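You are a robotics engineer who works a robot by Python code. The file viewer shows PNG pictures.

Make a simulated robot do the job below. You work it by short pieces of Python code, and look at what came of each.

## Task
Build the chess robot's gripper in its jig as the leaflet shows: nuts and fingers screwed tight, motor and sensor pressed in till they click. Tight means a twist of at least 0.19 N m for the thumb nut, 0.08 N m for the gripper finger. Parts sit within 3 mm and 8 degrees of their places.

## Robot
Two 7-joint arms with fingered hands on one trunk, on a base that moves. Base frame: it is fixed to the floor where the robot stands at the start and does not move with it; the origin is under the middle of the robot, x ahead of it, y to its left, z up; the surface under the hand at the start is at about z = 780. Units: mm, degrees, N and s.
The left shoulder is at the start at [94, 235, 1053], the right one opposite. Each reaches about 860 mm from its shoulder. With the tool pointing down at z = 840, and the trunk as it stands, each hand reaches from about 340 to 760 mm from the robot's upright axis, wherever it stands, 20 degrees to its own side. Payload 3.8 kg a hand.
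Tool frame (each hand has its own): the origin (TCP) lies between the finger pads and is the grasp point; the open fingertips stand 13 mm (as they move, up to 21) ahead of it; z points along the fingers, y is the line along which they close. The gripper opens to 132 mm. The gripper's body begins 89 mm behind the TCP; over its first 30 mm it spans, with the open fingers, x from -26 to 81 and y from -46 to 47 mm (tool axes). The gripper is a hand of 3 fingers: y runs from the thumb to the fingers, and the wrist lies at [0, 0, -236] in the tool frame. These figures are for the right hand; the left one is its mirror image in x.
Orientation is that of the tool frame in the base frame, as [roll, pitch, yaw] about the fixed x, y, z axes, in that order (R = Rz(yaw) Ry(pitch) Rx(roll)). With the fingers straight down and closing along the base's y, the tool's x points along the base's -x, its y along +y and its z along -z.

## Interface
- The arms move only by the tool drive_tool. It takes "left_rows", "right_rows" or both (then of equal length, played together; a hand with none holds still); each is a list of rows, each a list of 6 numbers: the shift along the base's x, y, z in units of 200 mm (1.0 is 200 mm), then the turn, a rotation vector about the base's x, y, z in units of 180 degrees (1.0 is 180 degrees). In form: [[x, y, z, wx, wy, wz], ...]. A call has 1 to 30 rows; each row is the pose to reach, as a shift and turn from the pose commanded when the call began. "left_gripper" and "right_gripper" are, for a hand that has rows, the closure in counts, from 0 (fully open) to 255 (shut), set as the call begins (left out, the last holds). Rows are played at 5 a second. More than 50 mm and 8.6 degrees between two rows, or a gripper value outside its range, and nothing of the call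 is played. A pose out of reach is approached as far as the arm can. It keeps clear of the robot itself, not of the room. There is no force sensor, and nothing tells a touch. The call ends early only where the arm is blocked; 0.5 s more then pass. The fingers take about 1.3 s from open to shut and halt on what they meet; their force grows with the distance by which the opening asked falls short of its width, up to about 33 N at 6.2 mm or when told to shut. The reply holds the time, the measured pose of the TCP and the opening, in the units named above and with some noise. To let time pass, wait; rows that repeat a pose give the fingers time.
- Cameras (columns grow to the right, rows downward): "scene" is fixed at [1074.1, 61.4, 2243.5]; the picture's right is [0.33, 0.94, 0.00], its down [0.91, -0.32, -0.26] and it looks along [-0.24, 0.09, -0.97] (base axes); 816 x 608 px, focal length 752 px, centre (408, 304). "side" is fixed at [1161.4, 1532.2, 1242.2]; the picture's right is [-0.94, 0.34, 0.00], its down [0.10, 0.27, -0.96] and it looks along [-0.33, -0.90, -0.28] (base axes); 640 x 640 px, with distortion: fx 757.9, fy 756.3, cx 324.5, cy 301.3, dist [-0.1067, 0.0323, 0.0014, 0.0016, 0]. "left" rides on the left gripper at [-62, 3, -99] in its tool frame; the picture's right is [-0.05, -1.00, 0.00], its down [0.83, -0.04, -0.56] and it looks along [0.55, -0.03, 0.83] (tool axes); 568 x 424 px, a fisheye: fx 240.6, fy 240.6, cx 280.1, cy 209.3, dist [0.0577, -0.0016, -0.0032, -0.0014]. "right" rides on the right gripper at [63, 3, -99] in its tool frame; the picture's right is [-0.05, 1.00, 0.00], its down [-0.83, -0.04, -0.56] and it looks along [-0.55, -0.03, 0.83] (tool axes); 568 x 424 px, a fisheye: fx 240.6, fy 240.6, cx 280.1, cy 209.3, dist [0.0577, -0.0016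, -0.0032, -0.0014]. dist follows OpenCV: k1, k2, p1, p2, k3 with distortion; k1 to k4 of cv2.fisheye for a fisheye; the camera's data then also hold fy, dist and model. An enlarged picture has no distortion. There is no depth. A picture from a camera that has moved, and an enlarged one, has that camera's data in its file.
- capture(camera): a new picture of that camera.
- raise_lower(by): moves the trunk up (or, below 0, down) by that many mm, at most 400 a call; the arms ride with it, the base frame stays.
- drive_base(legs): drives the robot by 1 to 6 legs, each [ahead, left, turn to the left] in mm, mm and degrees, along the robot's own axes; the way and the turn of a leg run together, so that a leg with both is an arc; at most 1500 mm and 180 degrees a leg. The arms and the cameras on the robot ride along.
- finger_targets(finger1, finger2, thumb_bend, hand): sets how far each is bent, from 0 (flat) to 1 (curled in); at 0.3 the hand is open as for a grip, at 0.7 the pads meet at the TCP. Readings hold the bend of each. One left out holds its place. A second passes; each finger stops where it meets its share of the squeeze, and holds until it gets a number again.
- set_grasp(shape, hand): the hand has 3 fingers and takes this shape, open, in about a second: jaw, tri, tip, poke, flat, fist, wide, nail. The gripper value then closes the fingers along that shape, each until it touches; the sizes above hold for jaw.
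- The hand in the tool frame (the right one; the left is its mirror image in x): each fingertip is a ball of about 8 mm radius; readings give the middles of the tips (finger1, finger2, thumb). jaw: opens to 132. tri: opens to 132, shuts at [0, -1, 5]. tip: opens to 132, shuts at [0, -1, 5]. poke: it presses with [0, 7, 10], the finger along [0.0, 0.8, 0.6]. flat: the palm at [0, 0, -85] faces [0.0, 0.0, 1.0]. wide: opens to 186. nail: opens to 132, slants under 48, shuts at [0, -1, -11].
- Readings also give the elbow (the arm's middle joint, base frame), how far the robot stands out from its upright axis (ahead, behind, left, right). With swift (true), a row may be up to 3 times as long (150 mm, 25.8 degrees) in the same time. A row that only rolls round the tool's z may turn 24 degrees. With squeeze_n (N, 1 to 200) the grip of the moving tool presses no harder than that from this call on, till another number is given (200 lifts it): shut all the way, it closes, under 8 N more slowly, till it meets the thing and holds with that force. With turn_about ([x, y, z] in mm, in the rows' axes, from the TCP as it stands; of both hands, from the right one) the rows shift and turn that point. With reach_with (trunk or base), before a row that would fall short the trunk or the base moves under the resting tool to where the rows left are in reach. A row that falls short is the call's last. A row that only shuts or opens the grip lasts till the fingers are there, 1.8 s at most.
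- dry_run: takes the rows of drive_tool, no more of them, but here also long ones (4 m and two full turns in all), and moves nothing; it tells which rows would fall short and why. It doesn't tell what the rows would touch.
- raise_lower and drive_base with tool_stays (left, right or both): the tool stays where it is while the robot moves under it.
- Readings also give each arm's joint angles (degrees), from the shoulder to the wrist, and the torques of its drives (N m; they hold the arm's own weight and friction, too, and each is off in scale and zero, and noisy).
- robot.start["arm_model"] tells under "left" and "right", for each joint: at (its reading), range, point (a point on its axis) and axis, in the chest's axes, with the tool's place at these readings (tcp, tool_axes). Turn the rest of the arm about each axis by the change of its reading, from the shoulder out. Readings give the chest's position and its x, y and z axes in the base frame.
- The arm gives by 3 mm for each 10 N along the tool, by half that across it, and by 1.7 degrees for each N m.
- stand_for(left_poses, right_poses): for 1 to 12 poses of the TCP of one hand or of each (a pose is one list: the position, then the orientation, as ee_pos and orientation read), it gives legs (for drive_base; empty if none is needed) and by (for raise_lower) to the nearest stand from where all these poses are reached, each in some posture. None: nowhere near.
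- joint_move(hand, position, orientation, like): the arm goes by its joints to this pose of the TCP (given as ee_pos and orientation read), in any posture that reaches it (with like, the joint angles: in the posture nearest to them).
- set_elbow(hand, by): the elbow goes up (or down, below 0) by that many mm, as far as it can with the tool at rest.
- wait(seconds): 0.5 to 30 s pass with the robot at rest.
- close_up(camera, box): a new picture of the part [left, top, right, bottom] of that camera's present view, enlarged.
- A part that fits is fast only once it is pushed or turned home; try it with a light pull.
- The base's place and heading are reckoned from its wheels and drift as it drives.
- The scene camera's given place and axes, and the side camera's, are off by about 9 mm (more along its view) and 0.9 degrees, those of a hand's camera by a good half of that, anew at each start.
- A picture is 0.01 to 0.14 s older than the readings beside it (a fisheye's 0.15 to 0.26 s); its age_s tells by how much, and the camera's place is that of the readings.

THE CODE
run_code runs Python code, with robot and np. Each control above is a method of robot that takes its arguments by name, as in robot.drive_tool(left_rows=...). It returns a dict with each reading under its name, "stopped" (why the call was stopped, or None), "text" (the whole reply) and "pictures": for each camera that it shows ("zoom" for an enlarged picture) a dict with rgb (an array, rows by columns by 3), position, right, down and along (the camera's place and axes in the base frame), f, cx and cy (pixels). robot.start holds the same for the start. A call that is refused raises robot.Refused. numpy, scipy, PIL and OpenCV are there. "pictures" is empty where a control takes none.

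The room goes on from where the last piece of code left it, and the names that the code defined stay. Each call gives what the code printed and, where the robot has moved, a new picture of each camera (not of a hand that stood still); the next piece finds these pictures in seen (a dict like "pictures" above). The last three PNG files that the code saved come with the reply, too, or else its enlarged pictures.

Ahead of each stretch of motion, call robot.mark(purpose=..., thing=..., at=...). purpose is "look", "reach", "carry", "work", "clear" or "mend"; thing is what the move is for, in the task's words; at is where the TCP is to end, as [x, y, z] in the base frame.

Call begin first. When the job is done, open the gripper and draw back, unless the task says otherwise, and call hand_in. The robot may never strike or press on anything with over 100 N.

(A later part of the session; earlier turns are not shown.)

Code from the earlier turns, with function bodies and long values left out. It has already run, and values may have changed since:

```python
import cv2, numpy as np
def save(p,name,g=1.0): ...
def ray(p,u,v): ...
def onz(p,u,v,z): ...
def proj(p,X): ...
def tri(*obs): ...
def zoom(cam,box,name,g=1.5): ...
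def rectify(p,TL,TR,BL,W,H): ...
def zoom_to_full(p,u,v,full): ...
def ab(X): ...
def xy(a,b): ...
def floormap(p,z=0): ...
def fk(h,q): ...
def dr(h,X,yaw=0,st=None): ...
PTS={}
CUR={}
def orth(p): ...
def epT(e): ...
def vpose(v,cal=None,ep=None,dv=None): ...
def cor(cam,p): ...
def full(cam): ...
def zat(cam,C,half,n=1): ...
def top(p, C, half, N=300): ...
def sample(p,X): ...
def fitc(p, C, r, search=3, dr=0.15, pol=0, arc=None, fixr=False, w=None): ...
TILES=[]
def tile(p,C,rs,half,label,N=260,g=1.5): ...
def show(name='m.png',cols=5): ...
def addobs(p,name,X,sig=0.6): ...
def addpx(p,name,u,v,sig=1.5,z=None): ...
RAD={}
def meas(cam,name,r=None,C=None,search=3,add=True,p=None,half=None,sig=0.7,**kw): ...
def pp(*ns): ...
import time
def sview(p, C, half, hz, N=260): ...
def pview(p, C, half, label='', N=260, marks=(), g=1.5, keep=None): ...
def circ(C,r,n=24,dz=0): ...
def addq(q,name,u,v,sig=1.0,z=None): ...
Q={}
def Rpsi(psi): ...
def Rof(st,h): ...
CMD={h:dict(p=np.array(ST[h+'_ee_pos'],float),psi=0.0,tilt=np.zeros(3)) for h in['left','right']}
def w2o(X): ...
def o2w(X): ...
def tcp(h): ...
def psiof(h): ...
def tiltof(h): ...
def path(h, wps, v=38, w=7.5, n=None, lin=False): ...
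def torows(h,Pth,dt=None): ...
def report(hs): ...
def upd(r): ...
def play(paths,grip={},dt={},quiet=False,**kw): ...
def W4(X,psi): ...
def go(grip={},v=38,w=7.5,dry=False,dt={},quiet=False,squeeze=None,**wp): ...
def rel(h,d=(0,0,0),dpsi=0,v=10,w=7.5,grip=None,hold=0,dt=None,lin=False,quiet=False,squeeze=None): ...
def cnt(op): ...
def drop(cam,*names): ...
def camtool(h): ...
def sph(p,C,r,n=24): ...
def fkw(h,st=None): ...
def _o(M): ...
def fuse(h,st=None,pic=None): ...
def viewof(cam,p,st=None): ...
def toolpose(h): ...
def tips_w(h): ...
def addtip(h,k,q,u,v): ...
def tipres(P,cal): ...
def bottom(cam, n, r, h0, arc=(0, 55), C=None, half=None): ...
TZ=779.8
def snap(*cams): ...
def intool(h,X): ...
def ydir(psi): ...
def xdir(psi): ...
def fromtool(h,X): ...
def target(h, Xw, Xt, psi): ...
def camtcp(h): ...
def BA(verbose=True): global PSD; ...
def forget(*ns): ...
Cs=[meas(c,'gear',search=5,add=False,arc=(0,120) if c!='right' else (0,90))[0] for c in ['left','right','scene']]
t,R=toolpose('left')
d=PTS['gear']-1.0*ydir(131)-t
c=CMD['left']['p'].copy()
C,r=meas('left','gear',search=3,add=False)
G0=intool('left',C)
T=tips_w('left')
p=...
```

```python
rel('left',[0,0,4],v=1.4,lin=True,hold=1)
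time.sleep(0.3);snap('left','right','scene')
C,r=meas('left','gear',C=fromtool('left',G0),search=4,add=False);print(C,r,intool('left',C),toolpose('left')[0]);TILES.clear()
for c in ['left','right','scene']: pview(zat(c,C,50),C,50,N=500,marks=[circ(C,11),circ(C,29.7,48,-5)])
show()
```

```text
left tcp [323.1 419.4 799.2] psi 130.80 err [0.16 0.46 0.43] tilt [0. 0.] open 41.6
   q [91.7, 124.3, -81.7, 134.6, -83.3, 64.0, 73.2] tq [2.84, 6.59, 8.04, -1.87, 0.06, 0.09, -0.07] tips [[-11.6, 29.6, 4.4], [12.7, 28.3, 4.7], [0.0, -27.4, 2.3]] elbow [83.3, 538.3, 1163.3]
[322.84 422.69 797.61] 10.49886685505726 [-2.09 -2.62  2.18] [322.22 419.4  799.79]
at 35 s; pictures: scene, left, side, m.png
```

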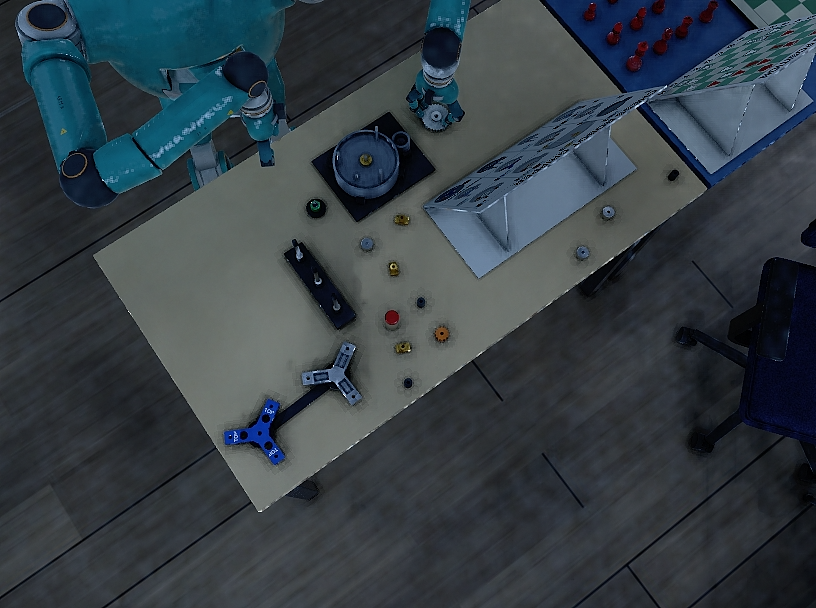

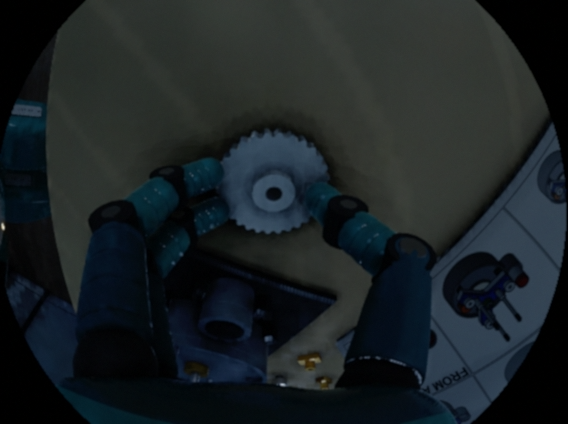

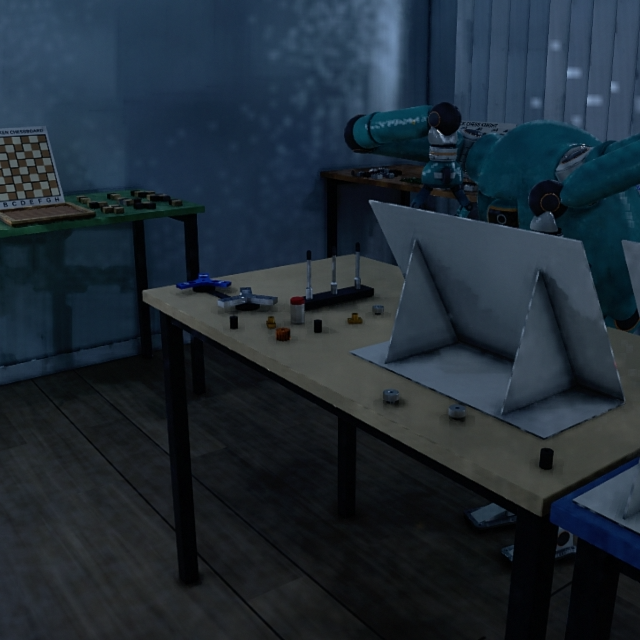

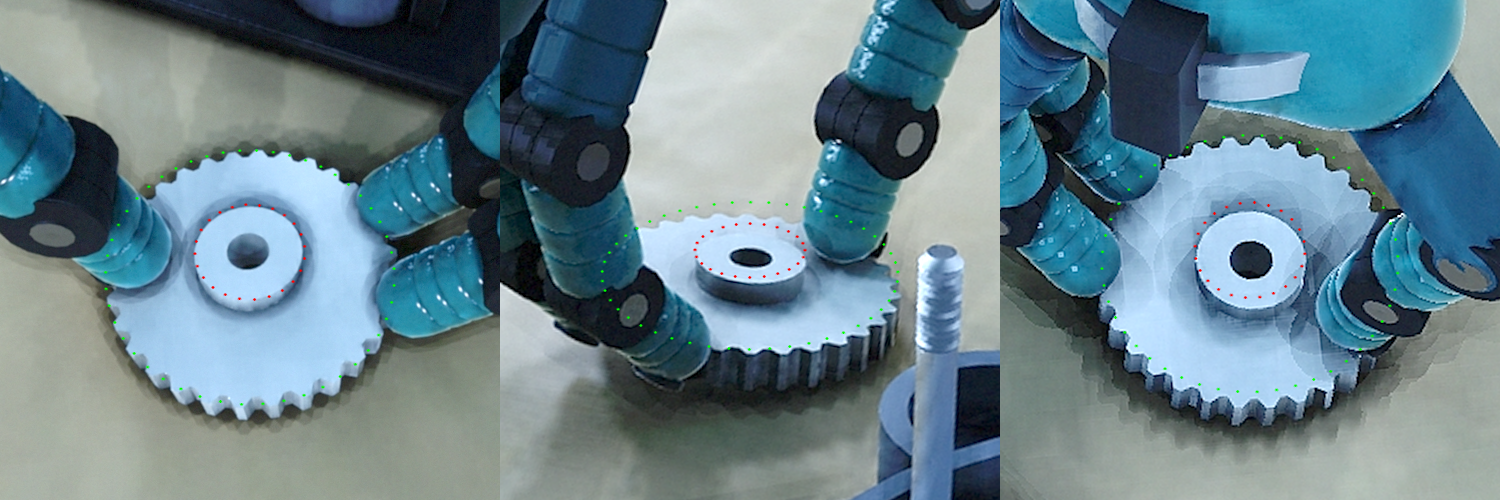

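```python
rel('left',[0,0,0],grip=cnt(70),hold=2,dt=1.5*xdir(131))
time.sleep(0.3);snap('left','right','scene')
Cs=[meas(c,'gear',C=[*C[:2],793.04],search=4,add=False)[0] for c in ['left','right','scene']];print(Cs,[intool('left',x) for x in Cs],toolpose('left')[0],CMD['left']);show()
```

```text
left tcp [323.5 418.2 800. ] psi 130.90 err [ 0.56 -0.74  1.23] tilt [-0.77 -0.8 ] open 69.0
   q [91.8, 123.8, -81.6, 133.6, -81.7, 64.6, 72.1] tq [2.59, 8.09, 7.56, -1.69, -0.14, -0.12, -0.07] tips [[-12.2, 41.7, 5.4], [12.5, 41.2, 5.4], [-0.2, -44.8, 2.7]] elbow [80.1, 539.6, 1162.8]
[array([326.99, 421.26, 793.04]), array([322.55, 418.43, 793.04]), array([324.02, 426.63, 793.04])] [array([ 1.1 , -5.21,  6.97]), array([0.34, 0.  , 7.07]), array([-4.9 , -6.48,  6.93])] [322.43 418.78 800.1 ] {'p': array([322.94, 418.94, 798.77]), 'psi': np.float64(131.0), 'tilt': array([0., 0., 0.])}
at 37 s; pictures: scene, left, side, m.png
```

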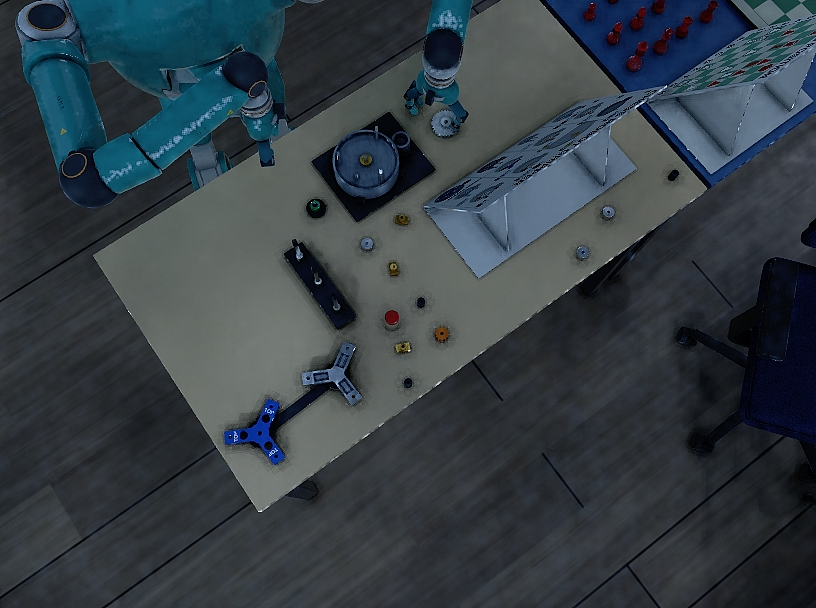

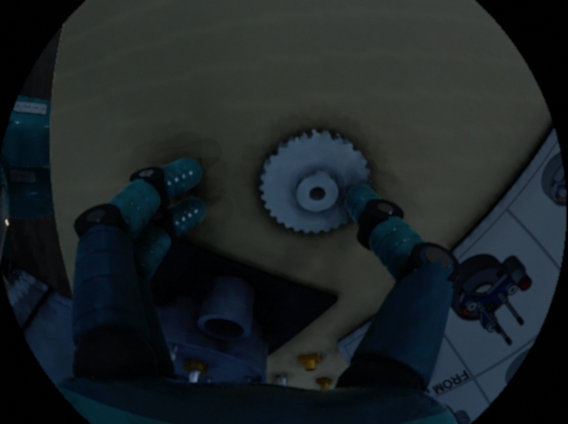

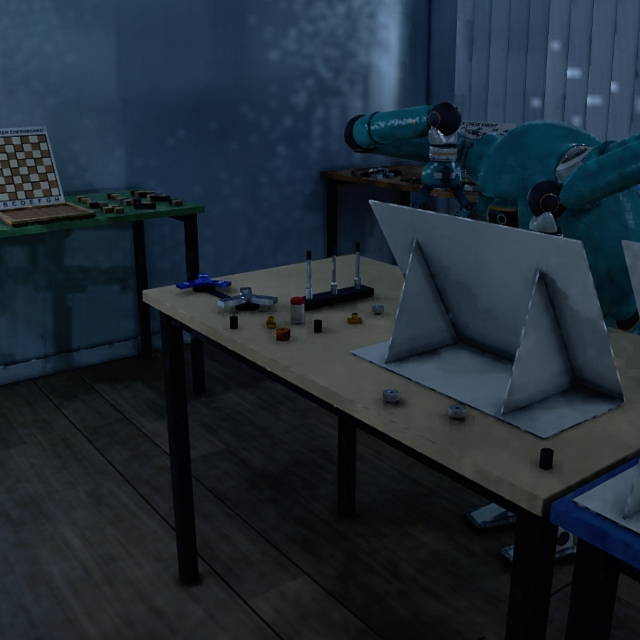

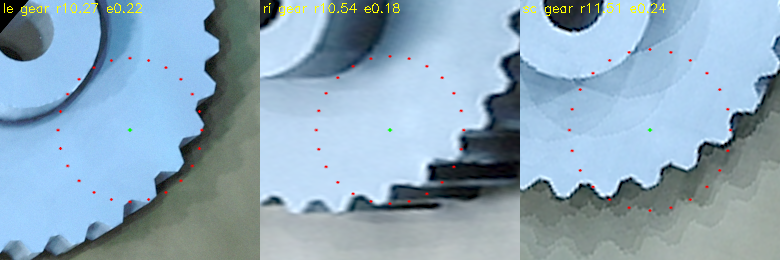

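```python
C0=onz(cor('left',CUR['left']),317,193,793.04)
Cs=[meas(c,'gear',C=C0,search=3,add=False)[0] for c in ['left','right','scene']];print(Cs);TILES.clear()
PTS['gear']=(Cs[1]+Cs[2])/2;print(PTS['gear'])
G=PTS['gear']-1.5*ydir(131);c=CMD['left']['p'].copy()
go(left=[[c[0],c[1],805,131],[*(c[:2]*0.3+G[:2]*0.7),807,131],[*G[:2],803,131]],v=8,grip={'left':cnt(64)})
time.sleep(0.3);snap('left','right','scene')
Cs=[meas(c,'gear',search=3,add=False)[0] for c in ['left','right','scene']];print(Cs,[intool('left',x) for x in Cs],toolpose('left')[0],CMD['left']);show()
```

```text
[array([341.13, 436.47, 793.04]), array([340.91, 438.24, 793.04]), array([342.39, 437.56, 793.04])]
[341.65 437.9  793.04]
left tcp [342.3 439.2 803.6] psi 130.90 err [-0.48  0.32  0.6 ] tilt [-0.99 -0.99] open 64.1
   q [91.6, 122.2, -80.8, 127.6, -79.3, 66.0, 67.3] tq [3.26, 9.19, 8.49, -1.83, -0.03, -0.04, -0.11] tips [[-12.2, 40.3, 5.1], [11.6, 39.9, 5.1], [0.3, -41.4, 4.2]] elbow [92.6, 540.8, 1158.5]
[array([338.37, 435.19, 793.04]), array([337.12, 435.15, 793.04]), array([338.25, 433.95, 793.04])] [array([ 0.44,  4.91, 10.72]), array([-0.34,  5.88, 10.74]), array([ 1.3 ,  5.81, 10.75])] [341.99 438.91 803.64] {'p': array([342.78, 438.88, 803.  ]), 'psi': np.float64(131.0), 'tilt': array([0., 0., 0.])}
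at 38 s; pictures: scene, left, side, m.png
```

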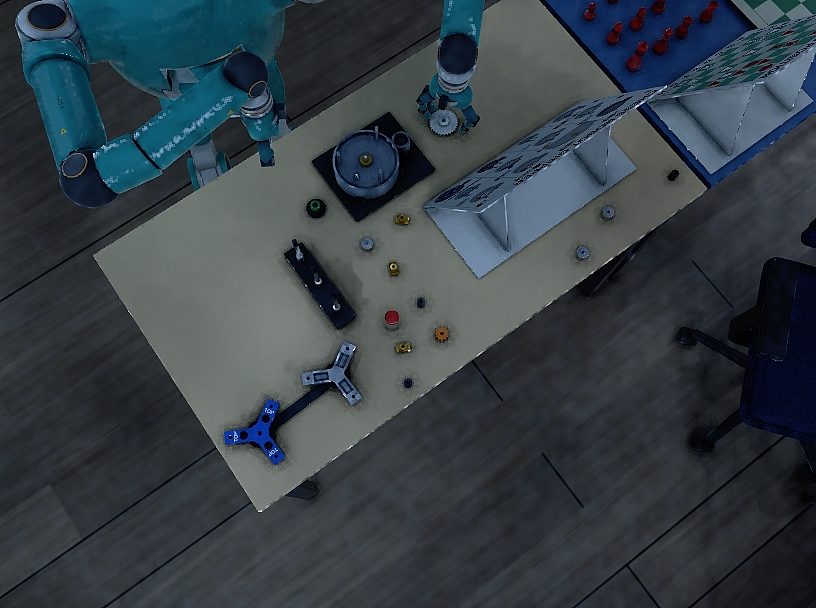

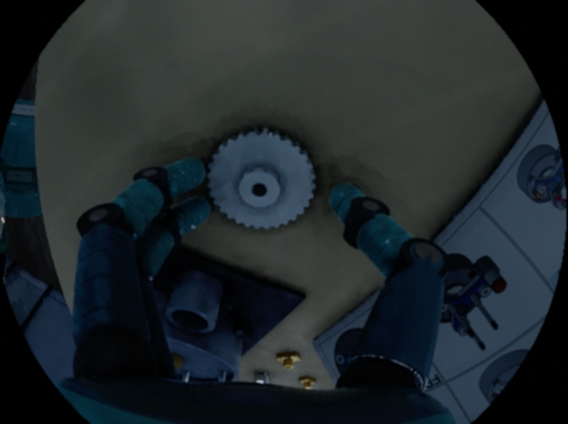

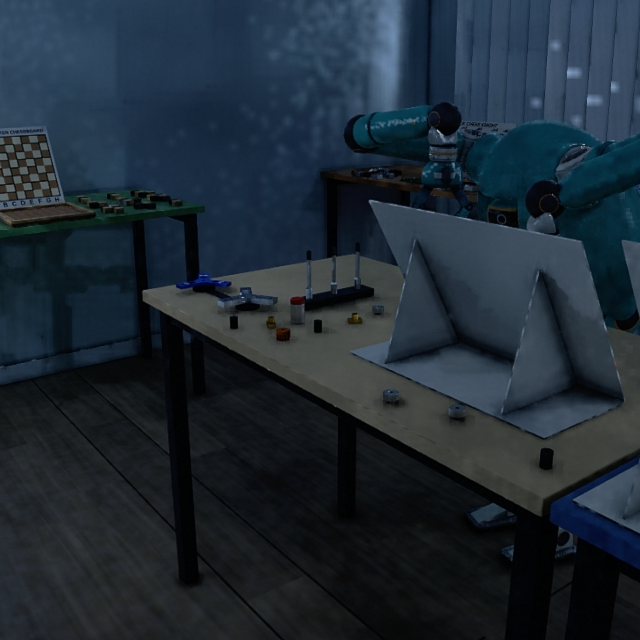

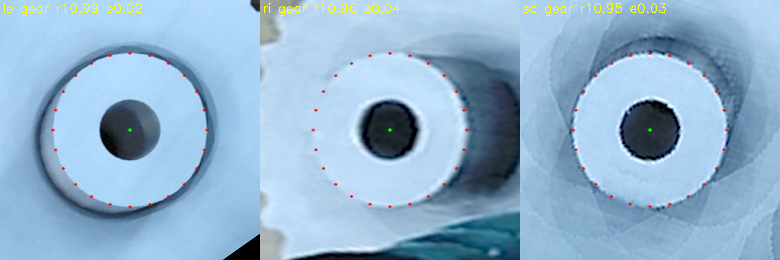

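```python
c=CMD['left']['p'].copy();d=3.6*ydir(131)-0.4*xdir(131)
play({'left':np.array([[*(c+d*0.8+[0,0,-1]),131],[*(c+d+[0,0,-4]),131],[*(c+d+[0,0,-8]),131],[*(c+d+[0,0,-10]),131]])})
rel('left',[0,0,0],grip=255,squeeze=6,hold=1)
time.sleep(0.3);snap('left','right','scene')
def gearlook(Cg):
    C,r=meas('left','gear',C=Cg,search=4,add=False);print(C,r,intool('left',C),toolpose('left')[0]);TILES.clear()
    T=tips_w('left');print(T,np.linalg.norm((T-C)[:,:2],axis=1))
    for c in ['left','right','scene']: pview(zat(c,C,50),C,50,N=600,marks=[circ(C,11)])
    show();return C
C=gearlook([338.3,434.7,793.04]);G0=intool('left',C)
```

```text
left tcp [340.7 436.1 794.8] psi 130.90 err [ 0.37 -0.12  1.8 ] tilt [-0.98 -0.85] open 64.0
   q [90.6, 121.7, -81.4, 128.3, -80.8, 64.4, 68.6] tq [2.84, 7.49, 7.67, -1.55, -0.02, -0.18, -0.04] tips [[-12.2, 40.3, 5.1], [11.6, 39.9, 5.1], [0.3, -41.4, 4.2]] elbow [92.9, 542.3, 1157.2]
left tcp [341.1 436.2 794.9] psi 130.90 err [ 0.77 -0.02  1.9 ] tilt [-0.91 -0.79] open 50.9
   q [90.6, 121.7, -81.4, 128.3, -80.9, 64.3, 68.6] tq [2.73, 7.93, 7.32, -1.0, 0.2, 0.2, -0.06] tips [[-12.0, 32.9, 5.7], [11.2, 31.6, 4.6], [0.1, -34.3, 3.8]] elbow [92.9, 542.3, 1157.2]
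[341.64 435.38 793.04] 11.05513450534585 [ 0.97 -0.31  2.19] [340.8  435.94 795.24]
[[307.99 423.4  790.2 ]
 [324.18 406.73 791.28]
 [366.74 458.26 790.75]] [35.71 33.55 33.96]
at 41 s; pictures: scene, left, side, m.png
```

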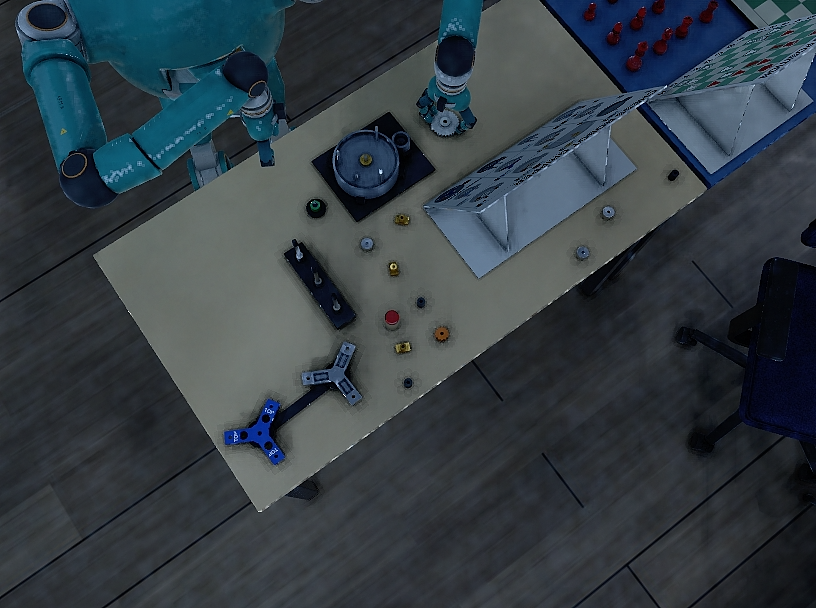

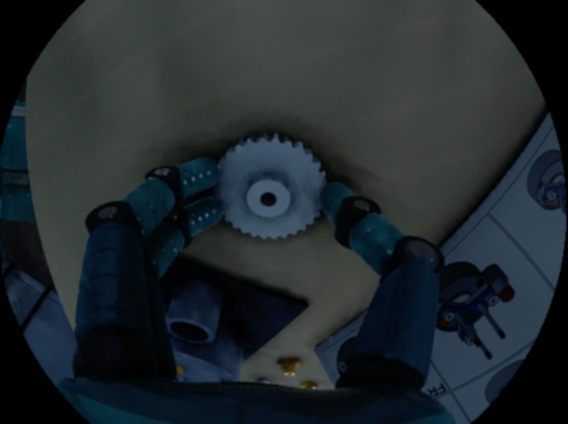

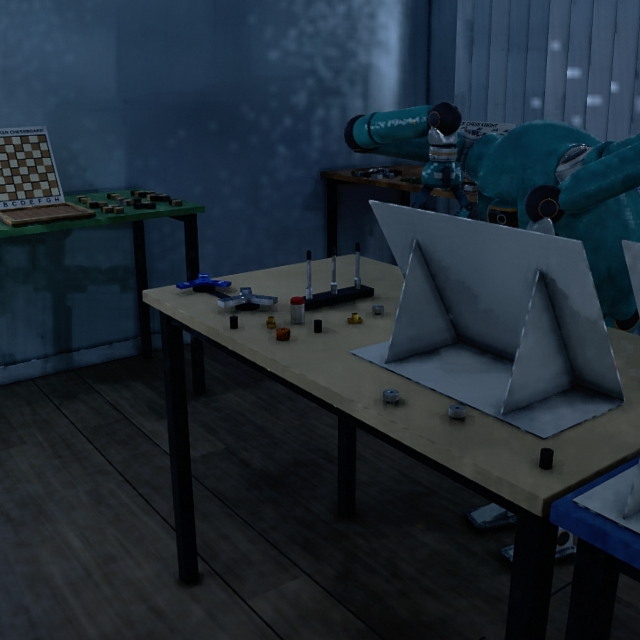

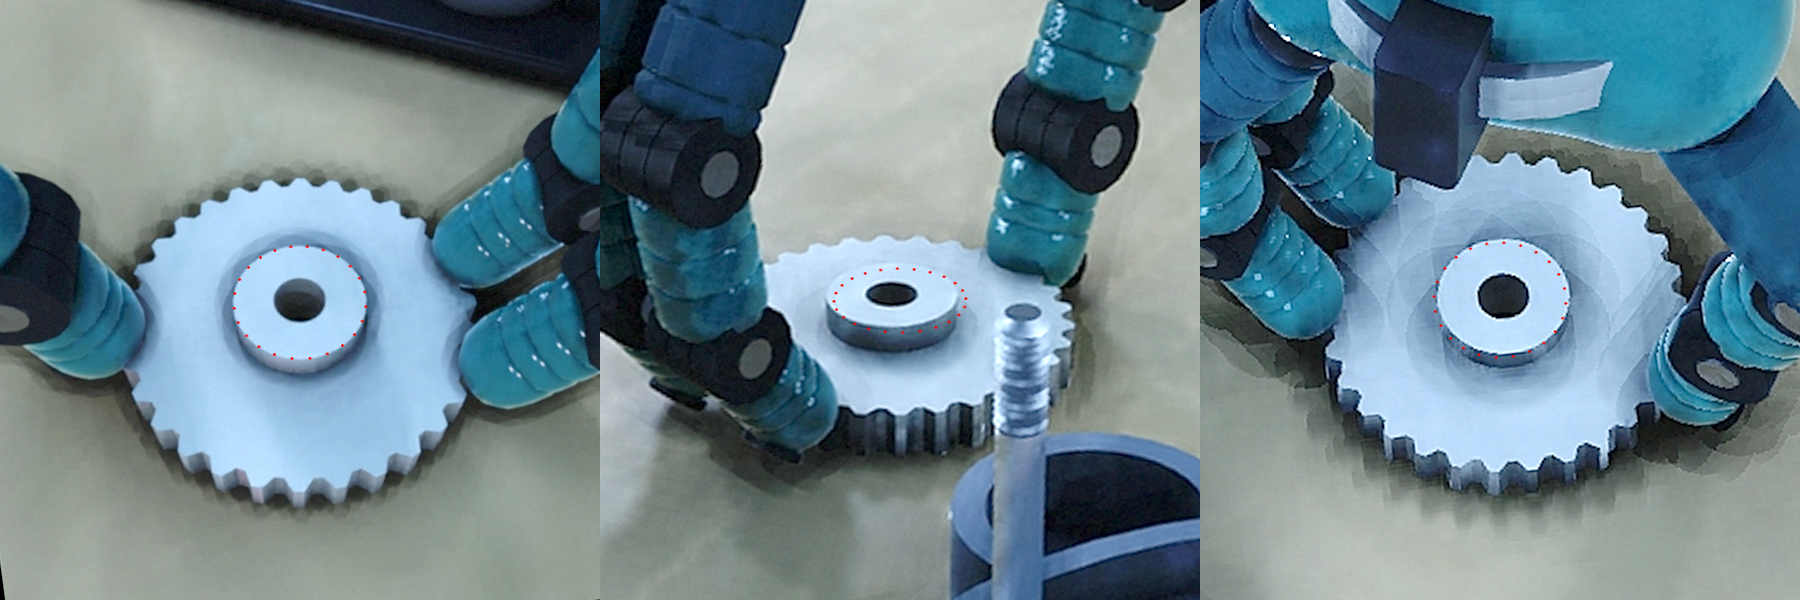

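```python
rel('left',[0,0,7],v=1.8,lin=True,hold=1)
time.sleep(0.3);snap('left','right','scene')
C=gearlook(fromtool('left',G0))
```

```text
left tcp [340.6 435.4 801.8] psi 130.90 err [ 0.27 -0.82  1.8 ] tilt [-1.06 -0.92] open 50.9
   q [90.9, 122.3, -80.7, 128.4, -79.8, 65.3, 68.1] tq [4.19, 8.85, 8.98, -1.98, 0.11, 0.09, -0.09] tips [[-12.0, 32.9, 5.7], [11.2, 31.6, 4.6], [0.1, -34.3, 3.8]] elbow [89.1, 540.1, 1157.7]
[340.17 435.51 799.04] 11.03127944266693 [ 0.72 -0.33  2.19] [339.48 435.88 801.24]
[[306.66 423.34 796.33]
 [322.84 406.66 797.4 ]
 [365.41 458.18 796.62]] [35.66 33.65 33.92]
at 42 s; pictures: scene, left, side, m.png
```

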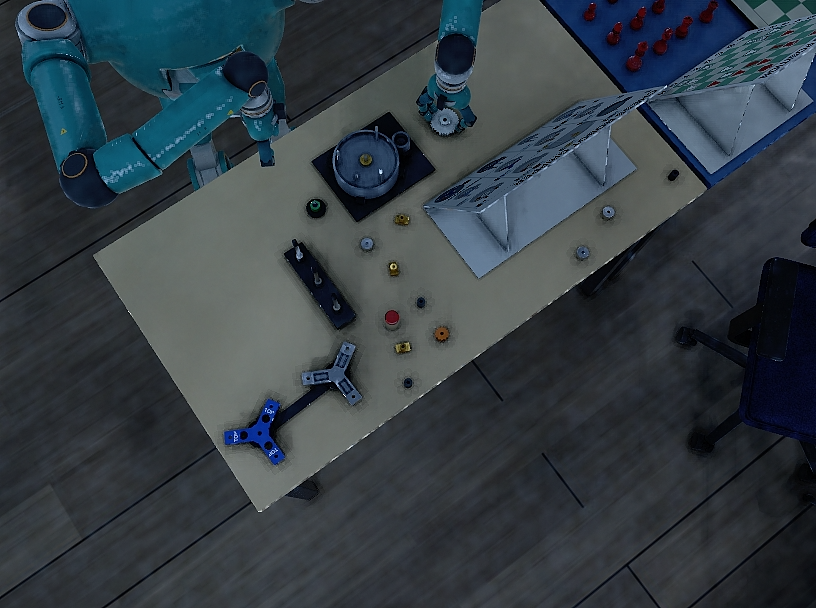

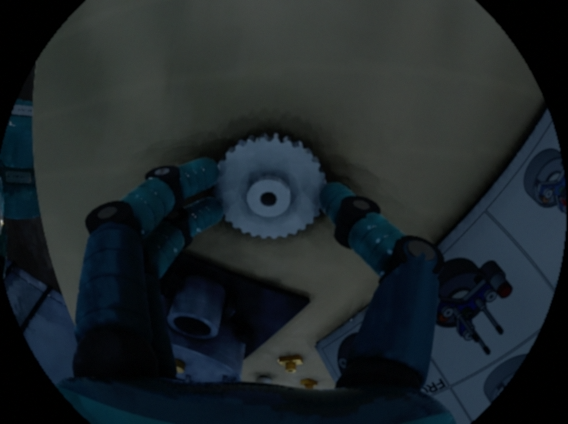

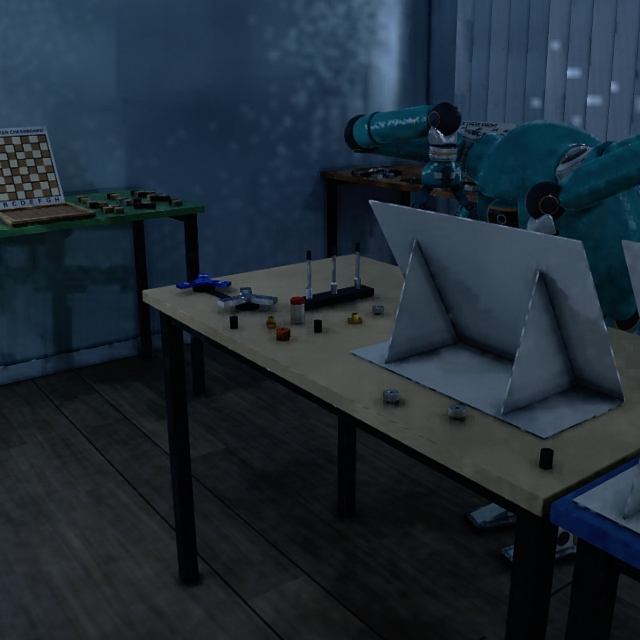

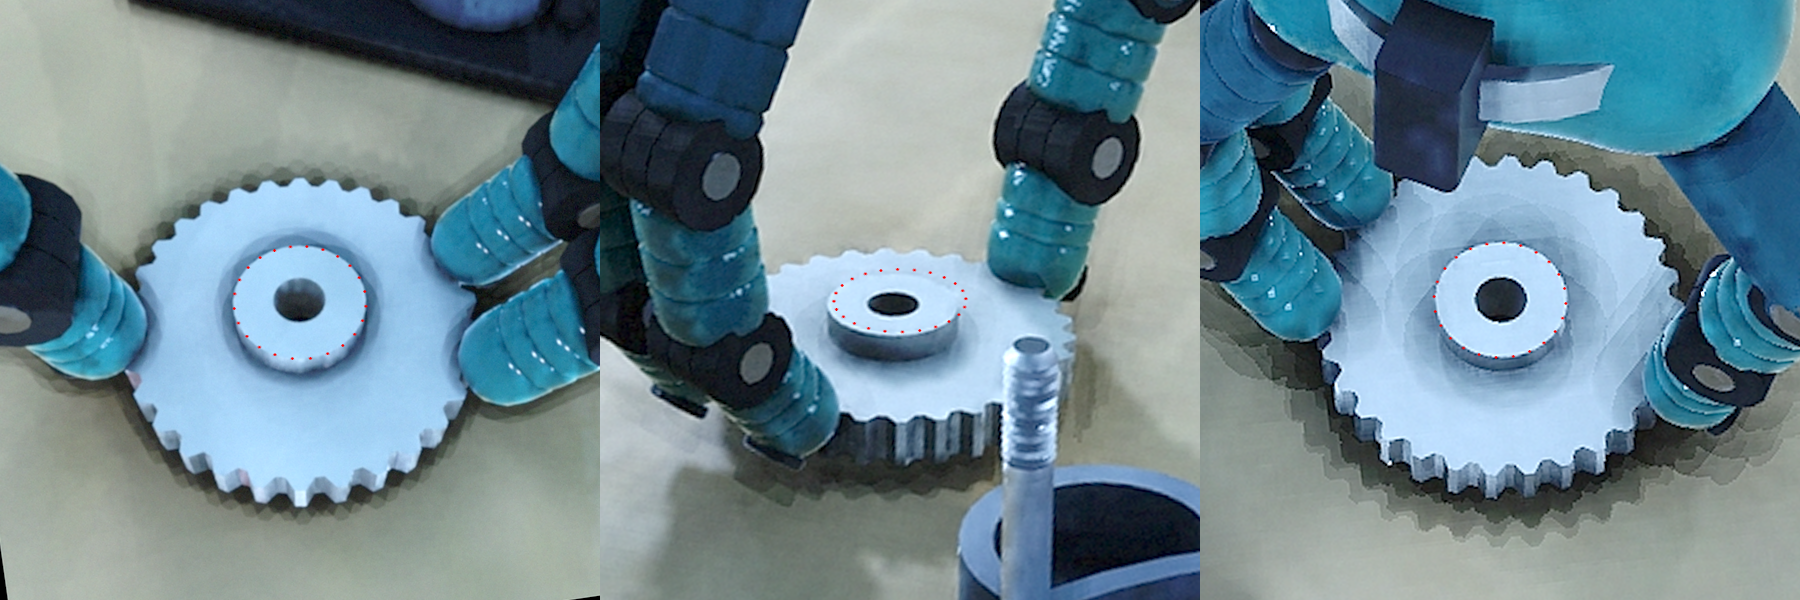

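```python
G0=intool('left',C)
robot.mark(purpose='carry',thing='big gear',at=[388,244,846])
t,R=toolpose('left');off=C-t;P=PTS['pin0'];c=CMD['left']['p'].copy()
T=P+[0,0,13+7]-off
wps=[[c[0],c[1]-3,840,131],[350,400,895,131],[380,275,908,131],[T[0],T[1],895,131],[*T,131]]
go(dry=True,left=wps,v=28);go(left=wps,v=28)
time.sleep(0.5);snap('left','right','scene')
PTS['hg']=fromtool('left',G0);RAD['hg']=RAD['gear']
for c in ['left','right','scene']: print(meas(c,'hg',search=3))
print(meas('left','cup',search=2));print(meas('left','rim',search=2,arc=(0,70)))
Q['left','stB']=pview(zat('left',PTS['stB'],10),PTS['stB'],10,marks=[circ(PTS['stB'],2,12)])
for c in ['left','right','scene']: pview(zat(c,PTS['hg'],50),PTS['hg'],50,marks=[circ(PTS['pin0'],4)])
show()
```

```text
14 rows; every row is in reach
left tcp [387.4 243.5 865. ] psi 130.90 err [-0.35 -0.61 -0.58] tilt [-0.98 -0.85] open 0.0
   q [105.7, 91.0, -65.8, 132.9, -77.1, 86.9, 108.5] tq [8.78, 5.86, 9.17, -1.82, 0.06, -0.06, -0.13] tips [[-12.4, 2.0, 3.6], [11.9, 2.3, 4.8], [0.3, -5.9, 3.0]] elbow [251.3, 513.5, 1111.1]
(array([387.85, 241.73, 863.3 ]), np.float64(10.46380384214547))
(array([385.47, 243.03, 863.3 ]), np.float64(11.55482711748757))
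(array([390.29, 245.52, 863.3 ]), np.float64(11.908666808994425))
(array([363.29, 328.38, 819.96]), np.float64(14.359563044125839))
(array([387.72, 244.03, 830.18]), np.float64(63.59066211980048))
at 45 s; pictures: scene, left, side, m.png
```

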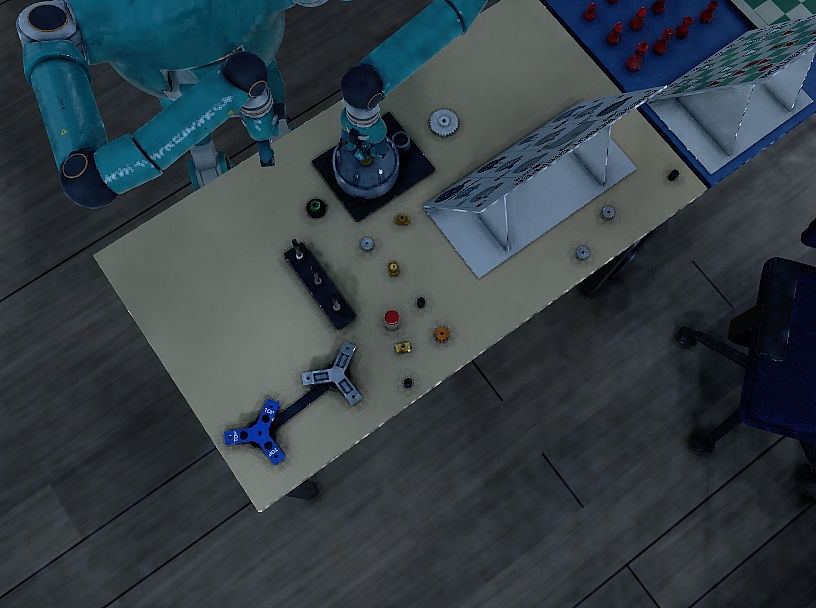

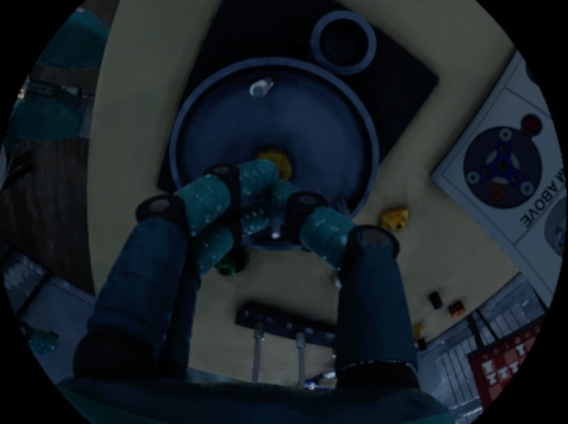

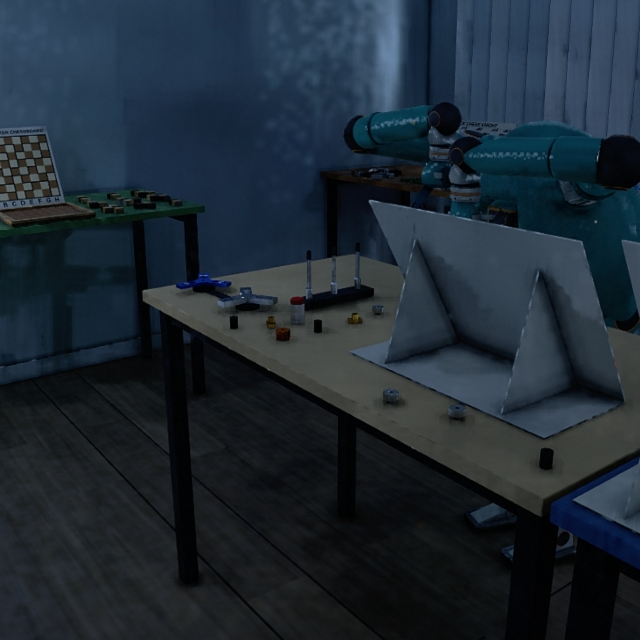

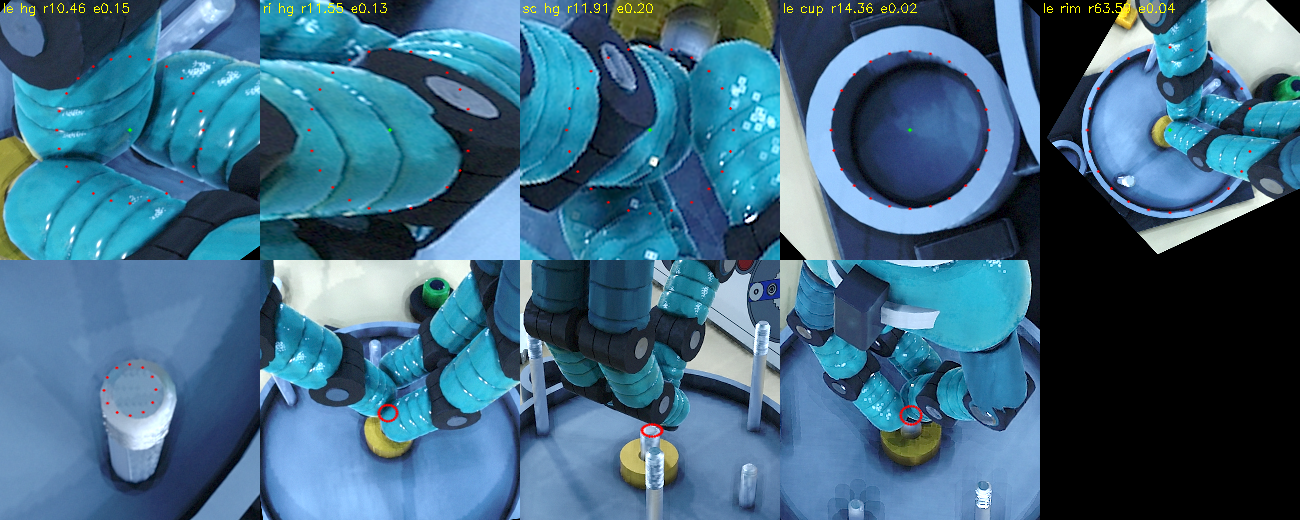

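```python
forget('hg');drop('left','rim')
C0=onz(cor('scene',CUR['scene']),443.5,122,793.04);print(meas('scene','gear',C=C0,search=4,add=False),meas('right','gear',C=C0,search=4,add=False))
show('n.png')
pl=cor('left',CUR['left'])
for u,v in [(440,80),(157,188)]: print(onz(pl,u,v,784))
psc=cor('scene',CUR['scene'])
for u,v in [(435,169),(398,113),(358,221),(311,162)]: print(onz(psc,u,v,784))
Cn=onz(pl,440,80,784)
Q['pl']=pview(zat('left',Cn,30),Cn,30,N=450);Q['ps']=pview(zat('scene',Cn,30),Cn,30,N=450);Q['pr']=pview(zat('right',Cn,30),Cn,30,N=450)
Cm=onz(psc,398,113,784);Q['pr2']=pview(zat('right',Cm,30),Cm,30,N=450)
show()
im=top(zat('scene',[390,300,784],190),np.array([390,320,784.]),170,680);save(im,'a.png',1.8)
```

```text
(array([339.01, 434.8 , 793.04]), np.float64(10.969082461859738)) (array([338.26, 435.77, 793.04]), np.float64(10.949018149634618))
[436.34 380.41 784.  ]
[331.44 139.63 784.  ]
[433.83 379.64 784.  ]
[284.25 349.91 784.  ]
[491.51 189.75 784.  ]
[332.99 138.95 784.  ]
at 45 s; pictures: n.png, m.png, a.png
```

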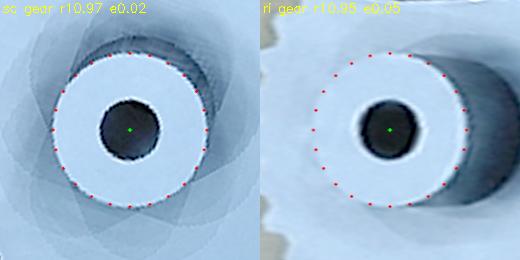

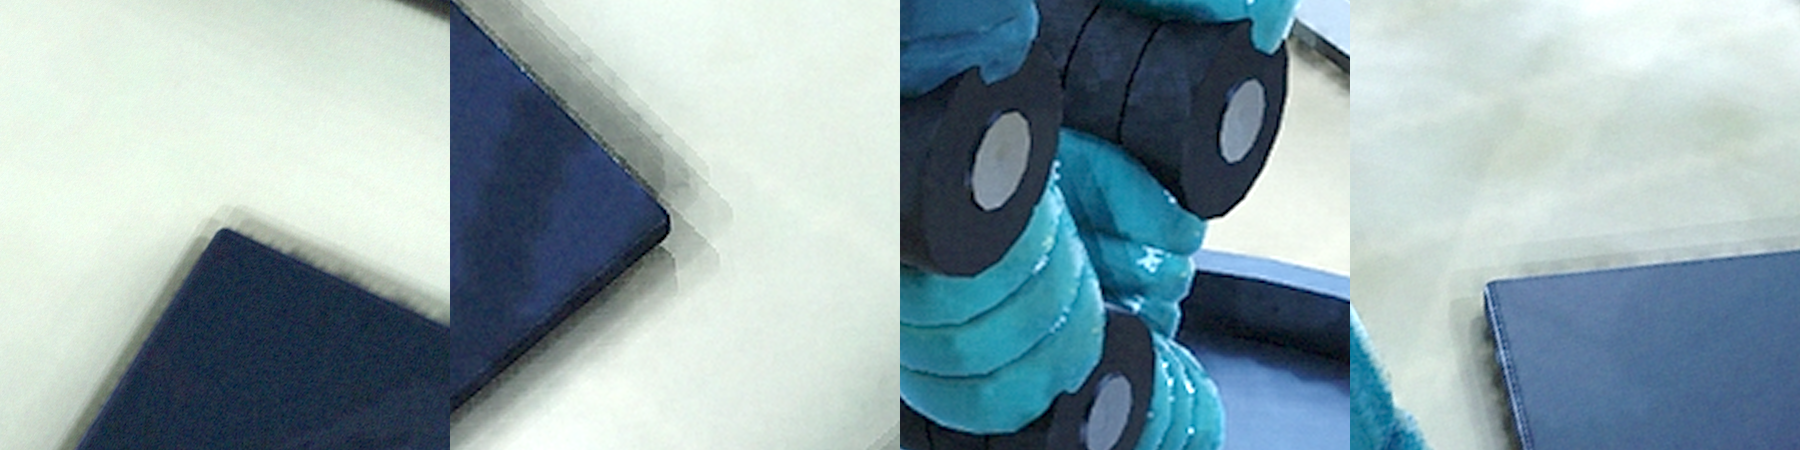

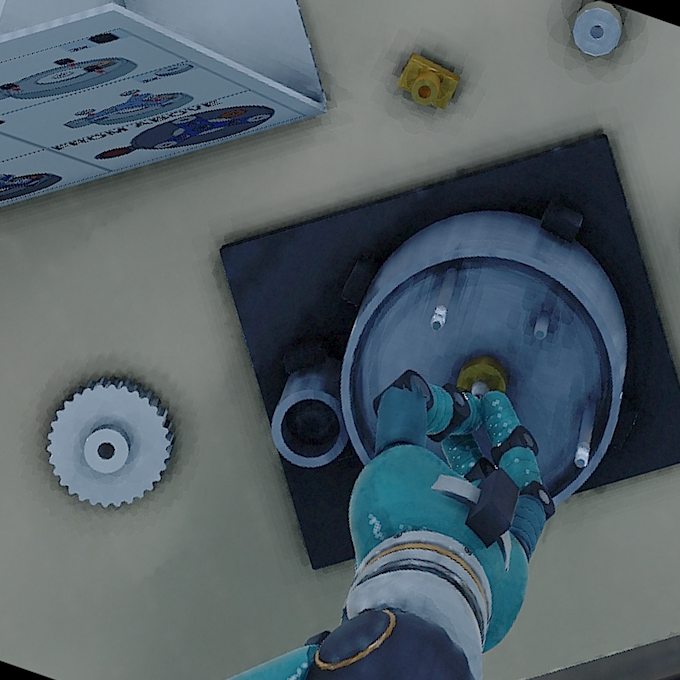

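```python
PTS['gear']=np.array([338.7,435.1,793.04]);G=PTS['gear']-1.2*ydir(61);c=CMD['left']['p'].copy()
robot.mark(purpose='mend',thing='big gear',at=[*G[:2],794])
wps=[[c[0],c[1],895,131],[378,290,905,120],[345,410,870,75],[*G[:2],830,61],[*G[:2],808,61]]
go(dry=True,left=wps);go(left=wps,grip={'left':cnt(64)})
time.sleep(0.4);snap('left','right','scene')
Cs=[meas(c,'gear',search=3,add=False)[0] for c in ['left','right','scene']];print(Cs,[intool('left',x) for x in Cs],toolpose('left')[0],CMD['left'])
Q['pl']=pview(zat('left',Cn,20),Cn,20,marks=[[Cn]]);Q['pr']=pview(zat('right',Cn,20),Cn,20,marks=[[Cn]]);Q['ps']=pview(zat('scene',Cn,20),Cn,20,marks=[[Cn]]);show(cols=6)
```

```text
14 rows; every row is in reach
left tcp [340.5 435.3 808.6] psi 61.20 err [0.75 0.78 0.6 ] tilt [-1.54  0.73] open 64.1
   q [89.2, 122.5, -76.5, 129.3, -79.7, 67.8, 0.1] tq [3.51, 9.5, 8.61, -1.37, -0.08, -0.09, -0.03] tips [[-12.1, 40.4, 4.8], [11.8, 40.3, 4.6], [0.4, -41.9, 3.7]] elbow [90.9, 538.9, 1163.2]
[array([339.48, 434.89, 793.04]), array([338.52, 435.72, 793.04]), array([336.97, 434.49, 793.04])] [array([ 0.43, -0.42, 15.64]), array([ 0.17,  0.82, 15.67]), array([ 1.99,  1.58, 15.7 ])] [339.73 435.28 808.68] {'p': array([339.75, 434.52, 808.  ]), 'psi': np.float64(61.0), 'tilt': array([0., 0., 0.])}
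at 49 s; pictures: scene, left, side, m.png
```

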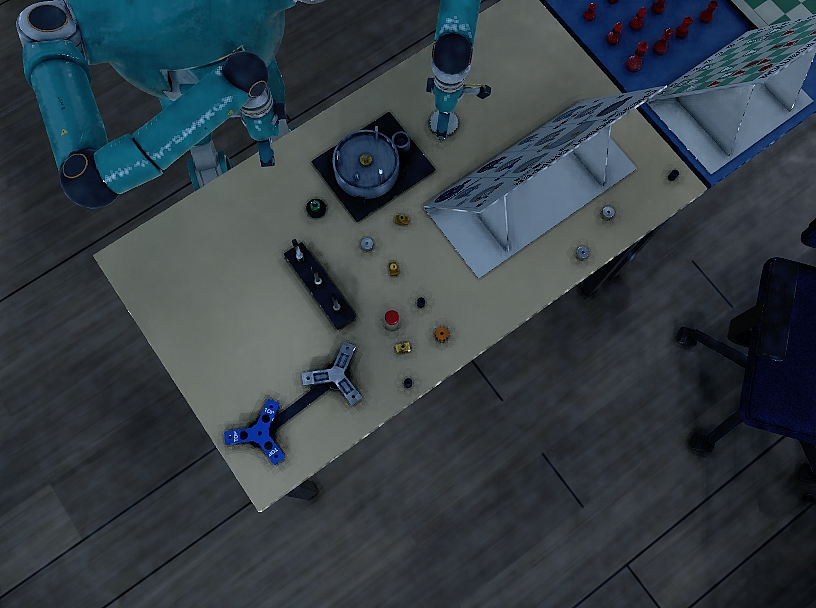

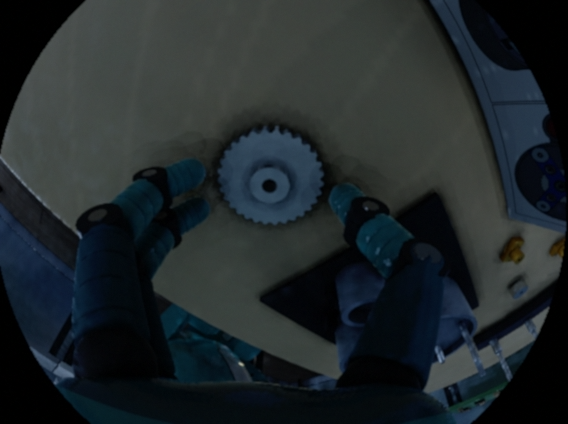

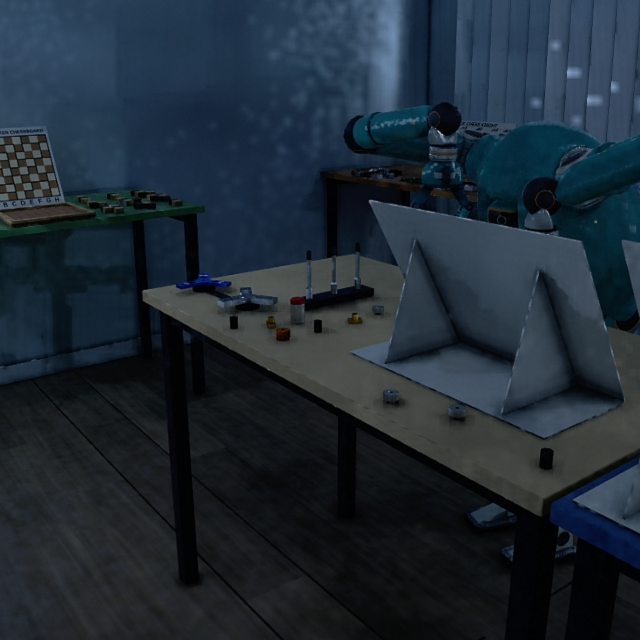

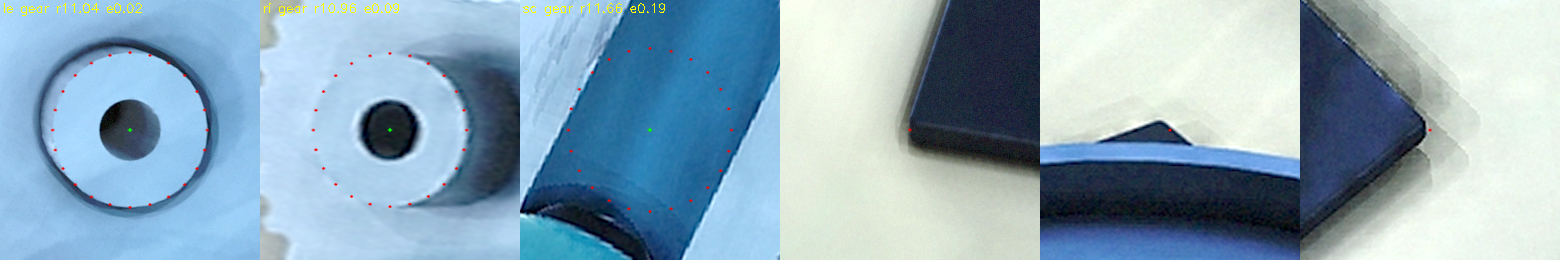

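```python
obs=[(Q['pl'],131,121),(Q['pr'],119,121),(Q['ps'],125,122)];Cn,e=tri(*obs);print(Cn,e)
rel('left',-1.0*ydir(61)+[0,0,-15],v=6)
rel('left',[0,0,0],grip=255,squeeze=5,hold=1)
time.sleep(0.3);snap('left')
C,r=meas('left','gear',search=4,add=False);G0=intool('left',C);print(C,r,G0);TILES.clear()
rel('left',[0,0,12],v=2,lin=True,hold=1)
time.sleep(0.3);snap('left','right','scene')
C=gearlook(fromtool('left',G0))
```

```text
[435.43 380.32 785.94] [0.7, 0.9, 0.4]
left tcp [341.6 433.3 794.7] psi 61.20 err [ 0.98 -0.73  1.7 ] tilt [-1.23  0.67] open 63.4
   q [87.7, 121.2, -77.4, 129.1, -81.6, 65.6, 1.2] tq [2.75, 8.37, 7.88, -0.97, -0.02, -0.17, -0.06] tips [[-12.1, 40.4, 4.8], [11.8, 40.3, 4.6], [-0.7, -39.6, 4.4]] elbow [97.9, 540.1, 1159.8]
left tcp [342.5 435.  794.8] psi 61.20 err [1.88 0.97 1.8 ] tilt [-0.96  0.53] open 51.7
   q [87.7, 121.2, -77.4, 129.2, -81.6, 65.4, 1.2] tq [2.46, 8.06, 7.44, -1.76, -0.02, 0.58, -0.07] tips [[-12.5, 32.4, 5.2], [12.2, 33.1, 5.6], [-0.3, -36.2, 3.3]] elbow [97.9, 540.1, 1159.8]
[342.65 434.72 793.04] 10.961136404349006 [-0.93 -0.57  1.61]
left tcp [340.8 432.7 806.1] psi 61.10 err [ 0.18 -1.33  1.1 ] tilt [-1.4   0.77] open 26.0
   q [88.4, 122.0, -76.1, 129.3, -80.0, 67.4, 0.6] tq [3.65, 8.36, 8.64, -2.12, -0.02, 0.04, -0.07] tips [[-11.7, 21.4, 4.8], [12.5, 21.5, 5.7], [0.1, -22.0, 4.4]] elbow [93.7, 540.1, 1161.6]
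[343.94 436.92 804.09] 11.71429225112871 [-5.03 -1.38  1.58] [340.34 433.16 805.71]
[[327.13 453.79 801.51]
 [315.34 432.65 800.65]
 [359.44 422.51 800.69]] [23.81 28.91 21.17]
at 54 s; pictures: scene, left, side, m.png
```

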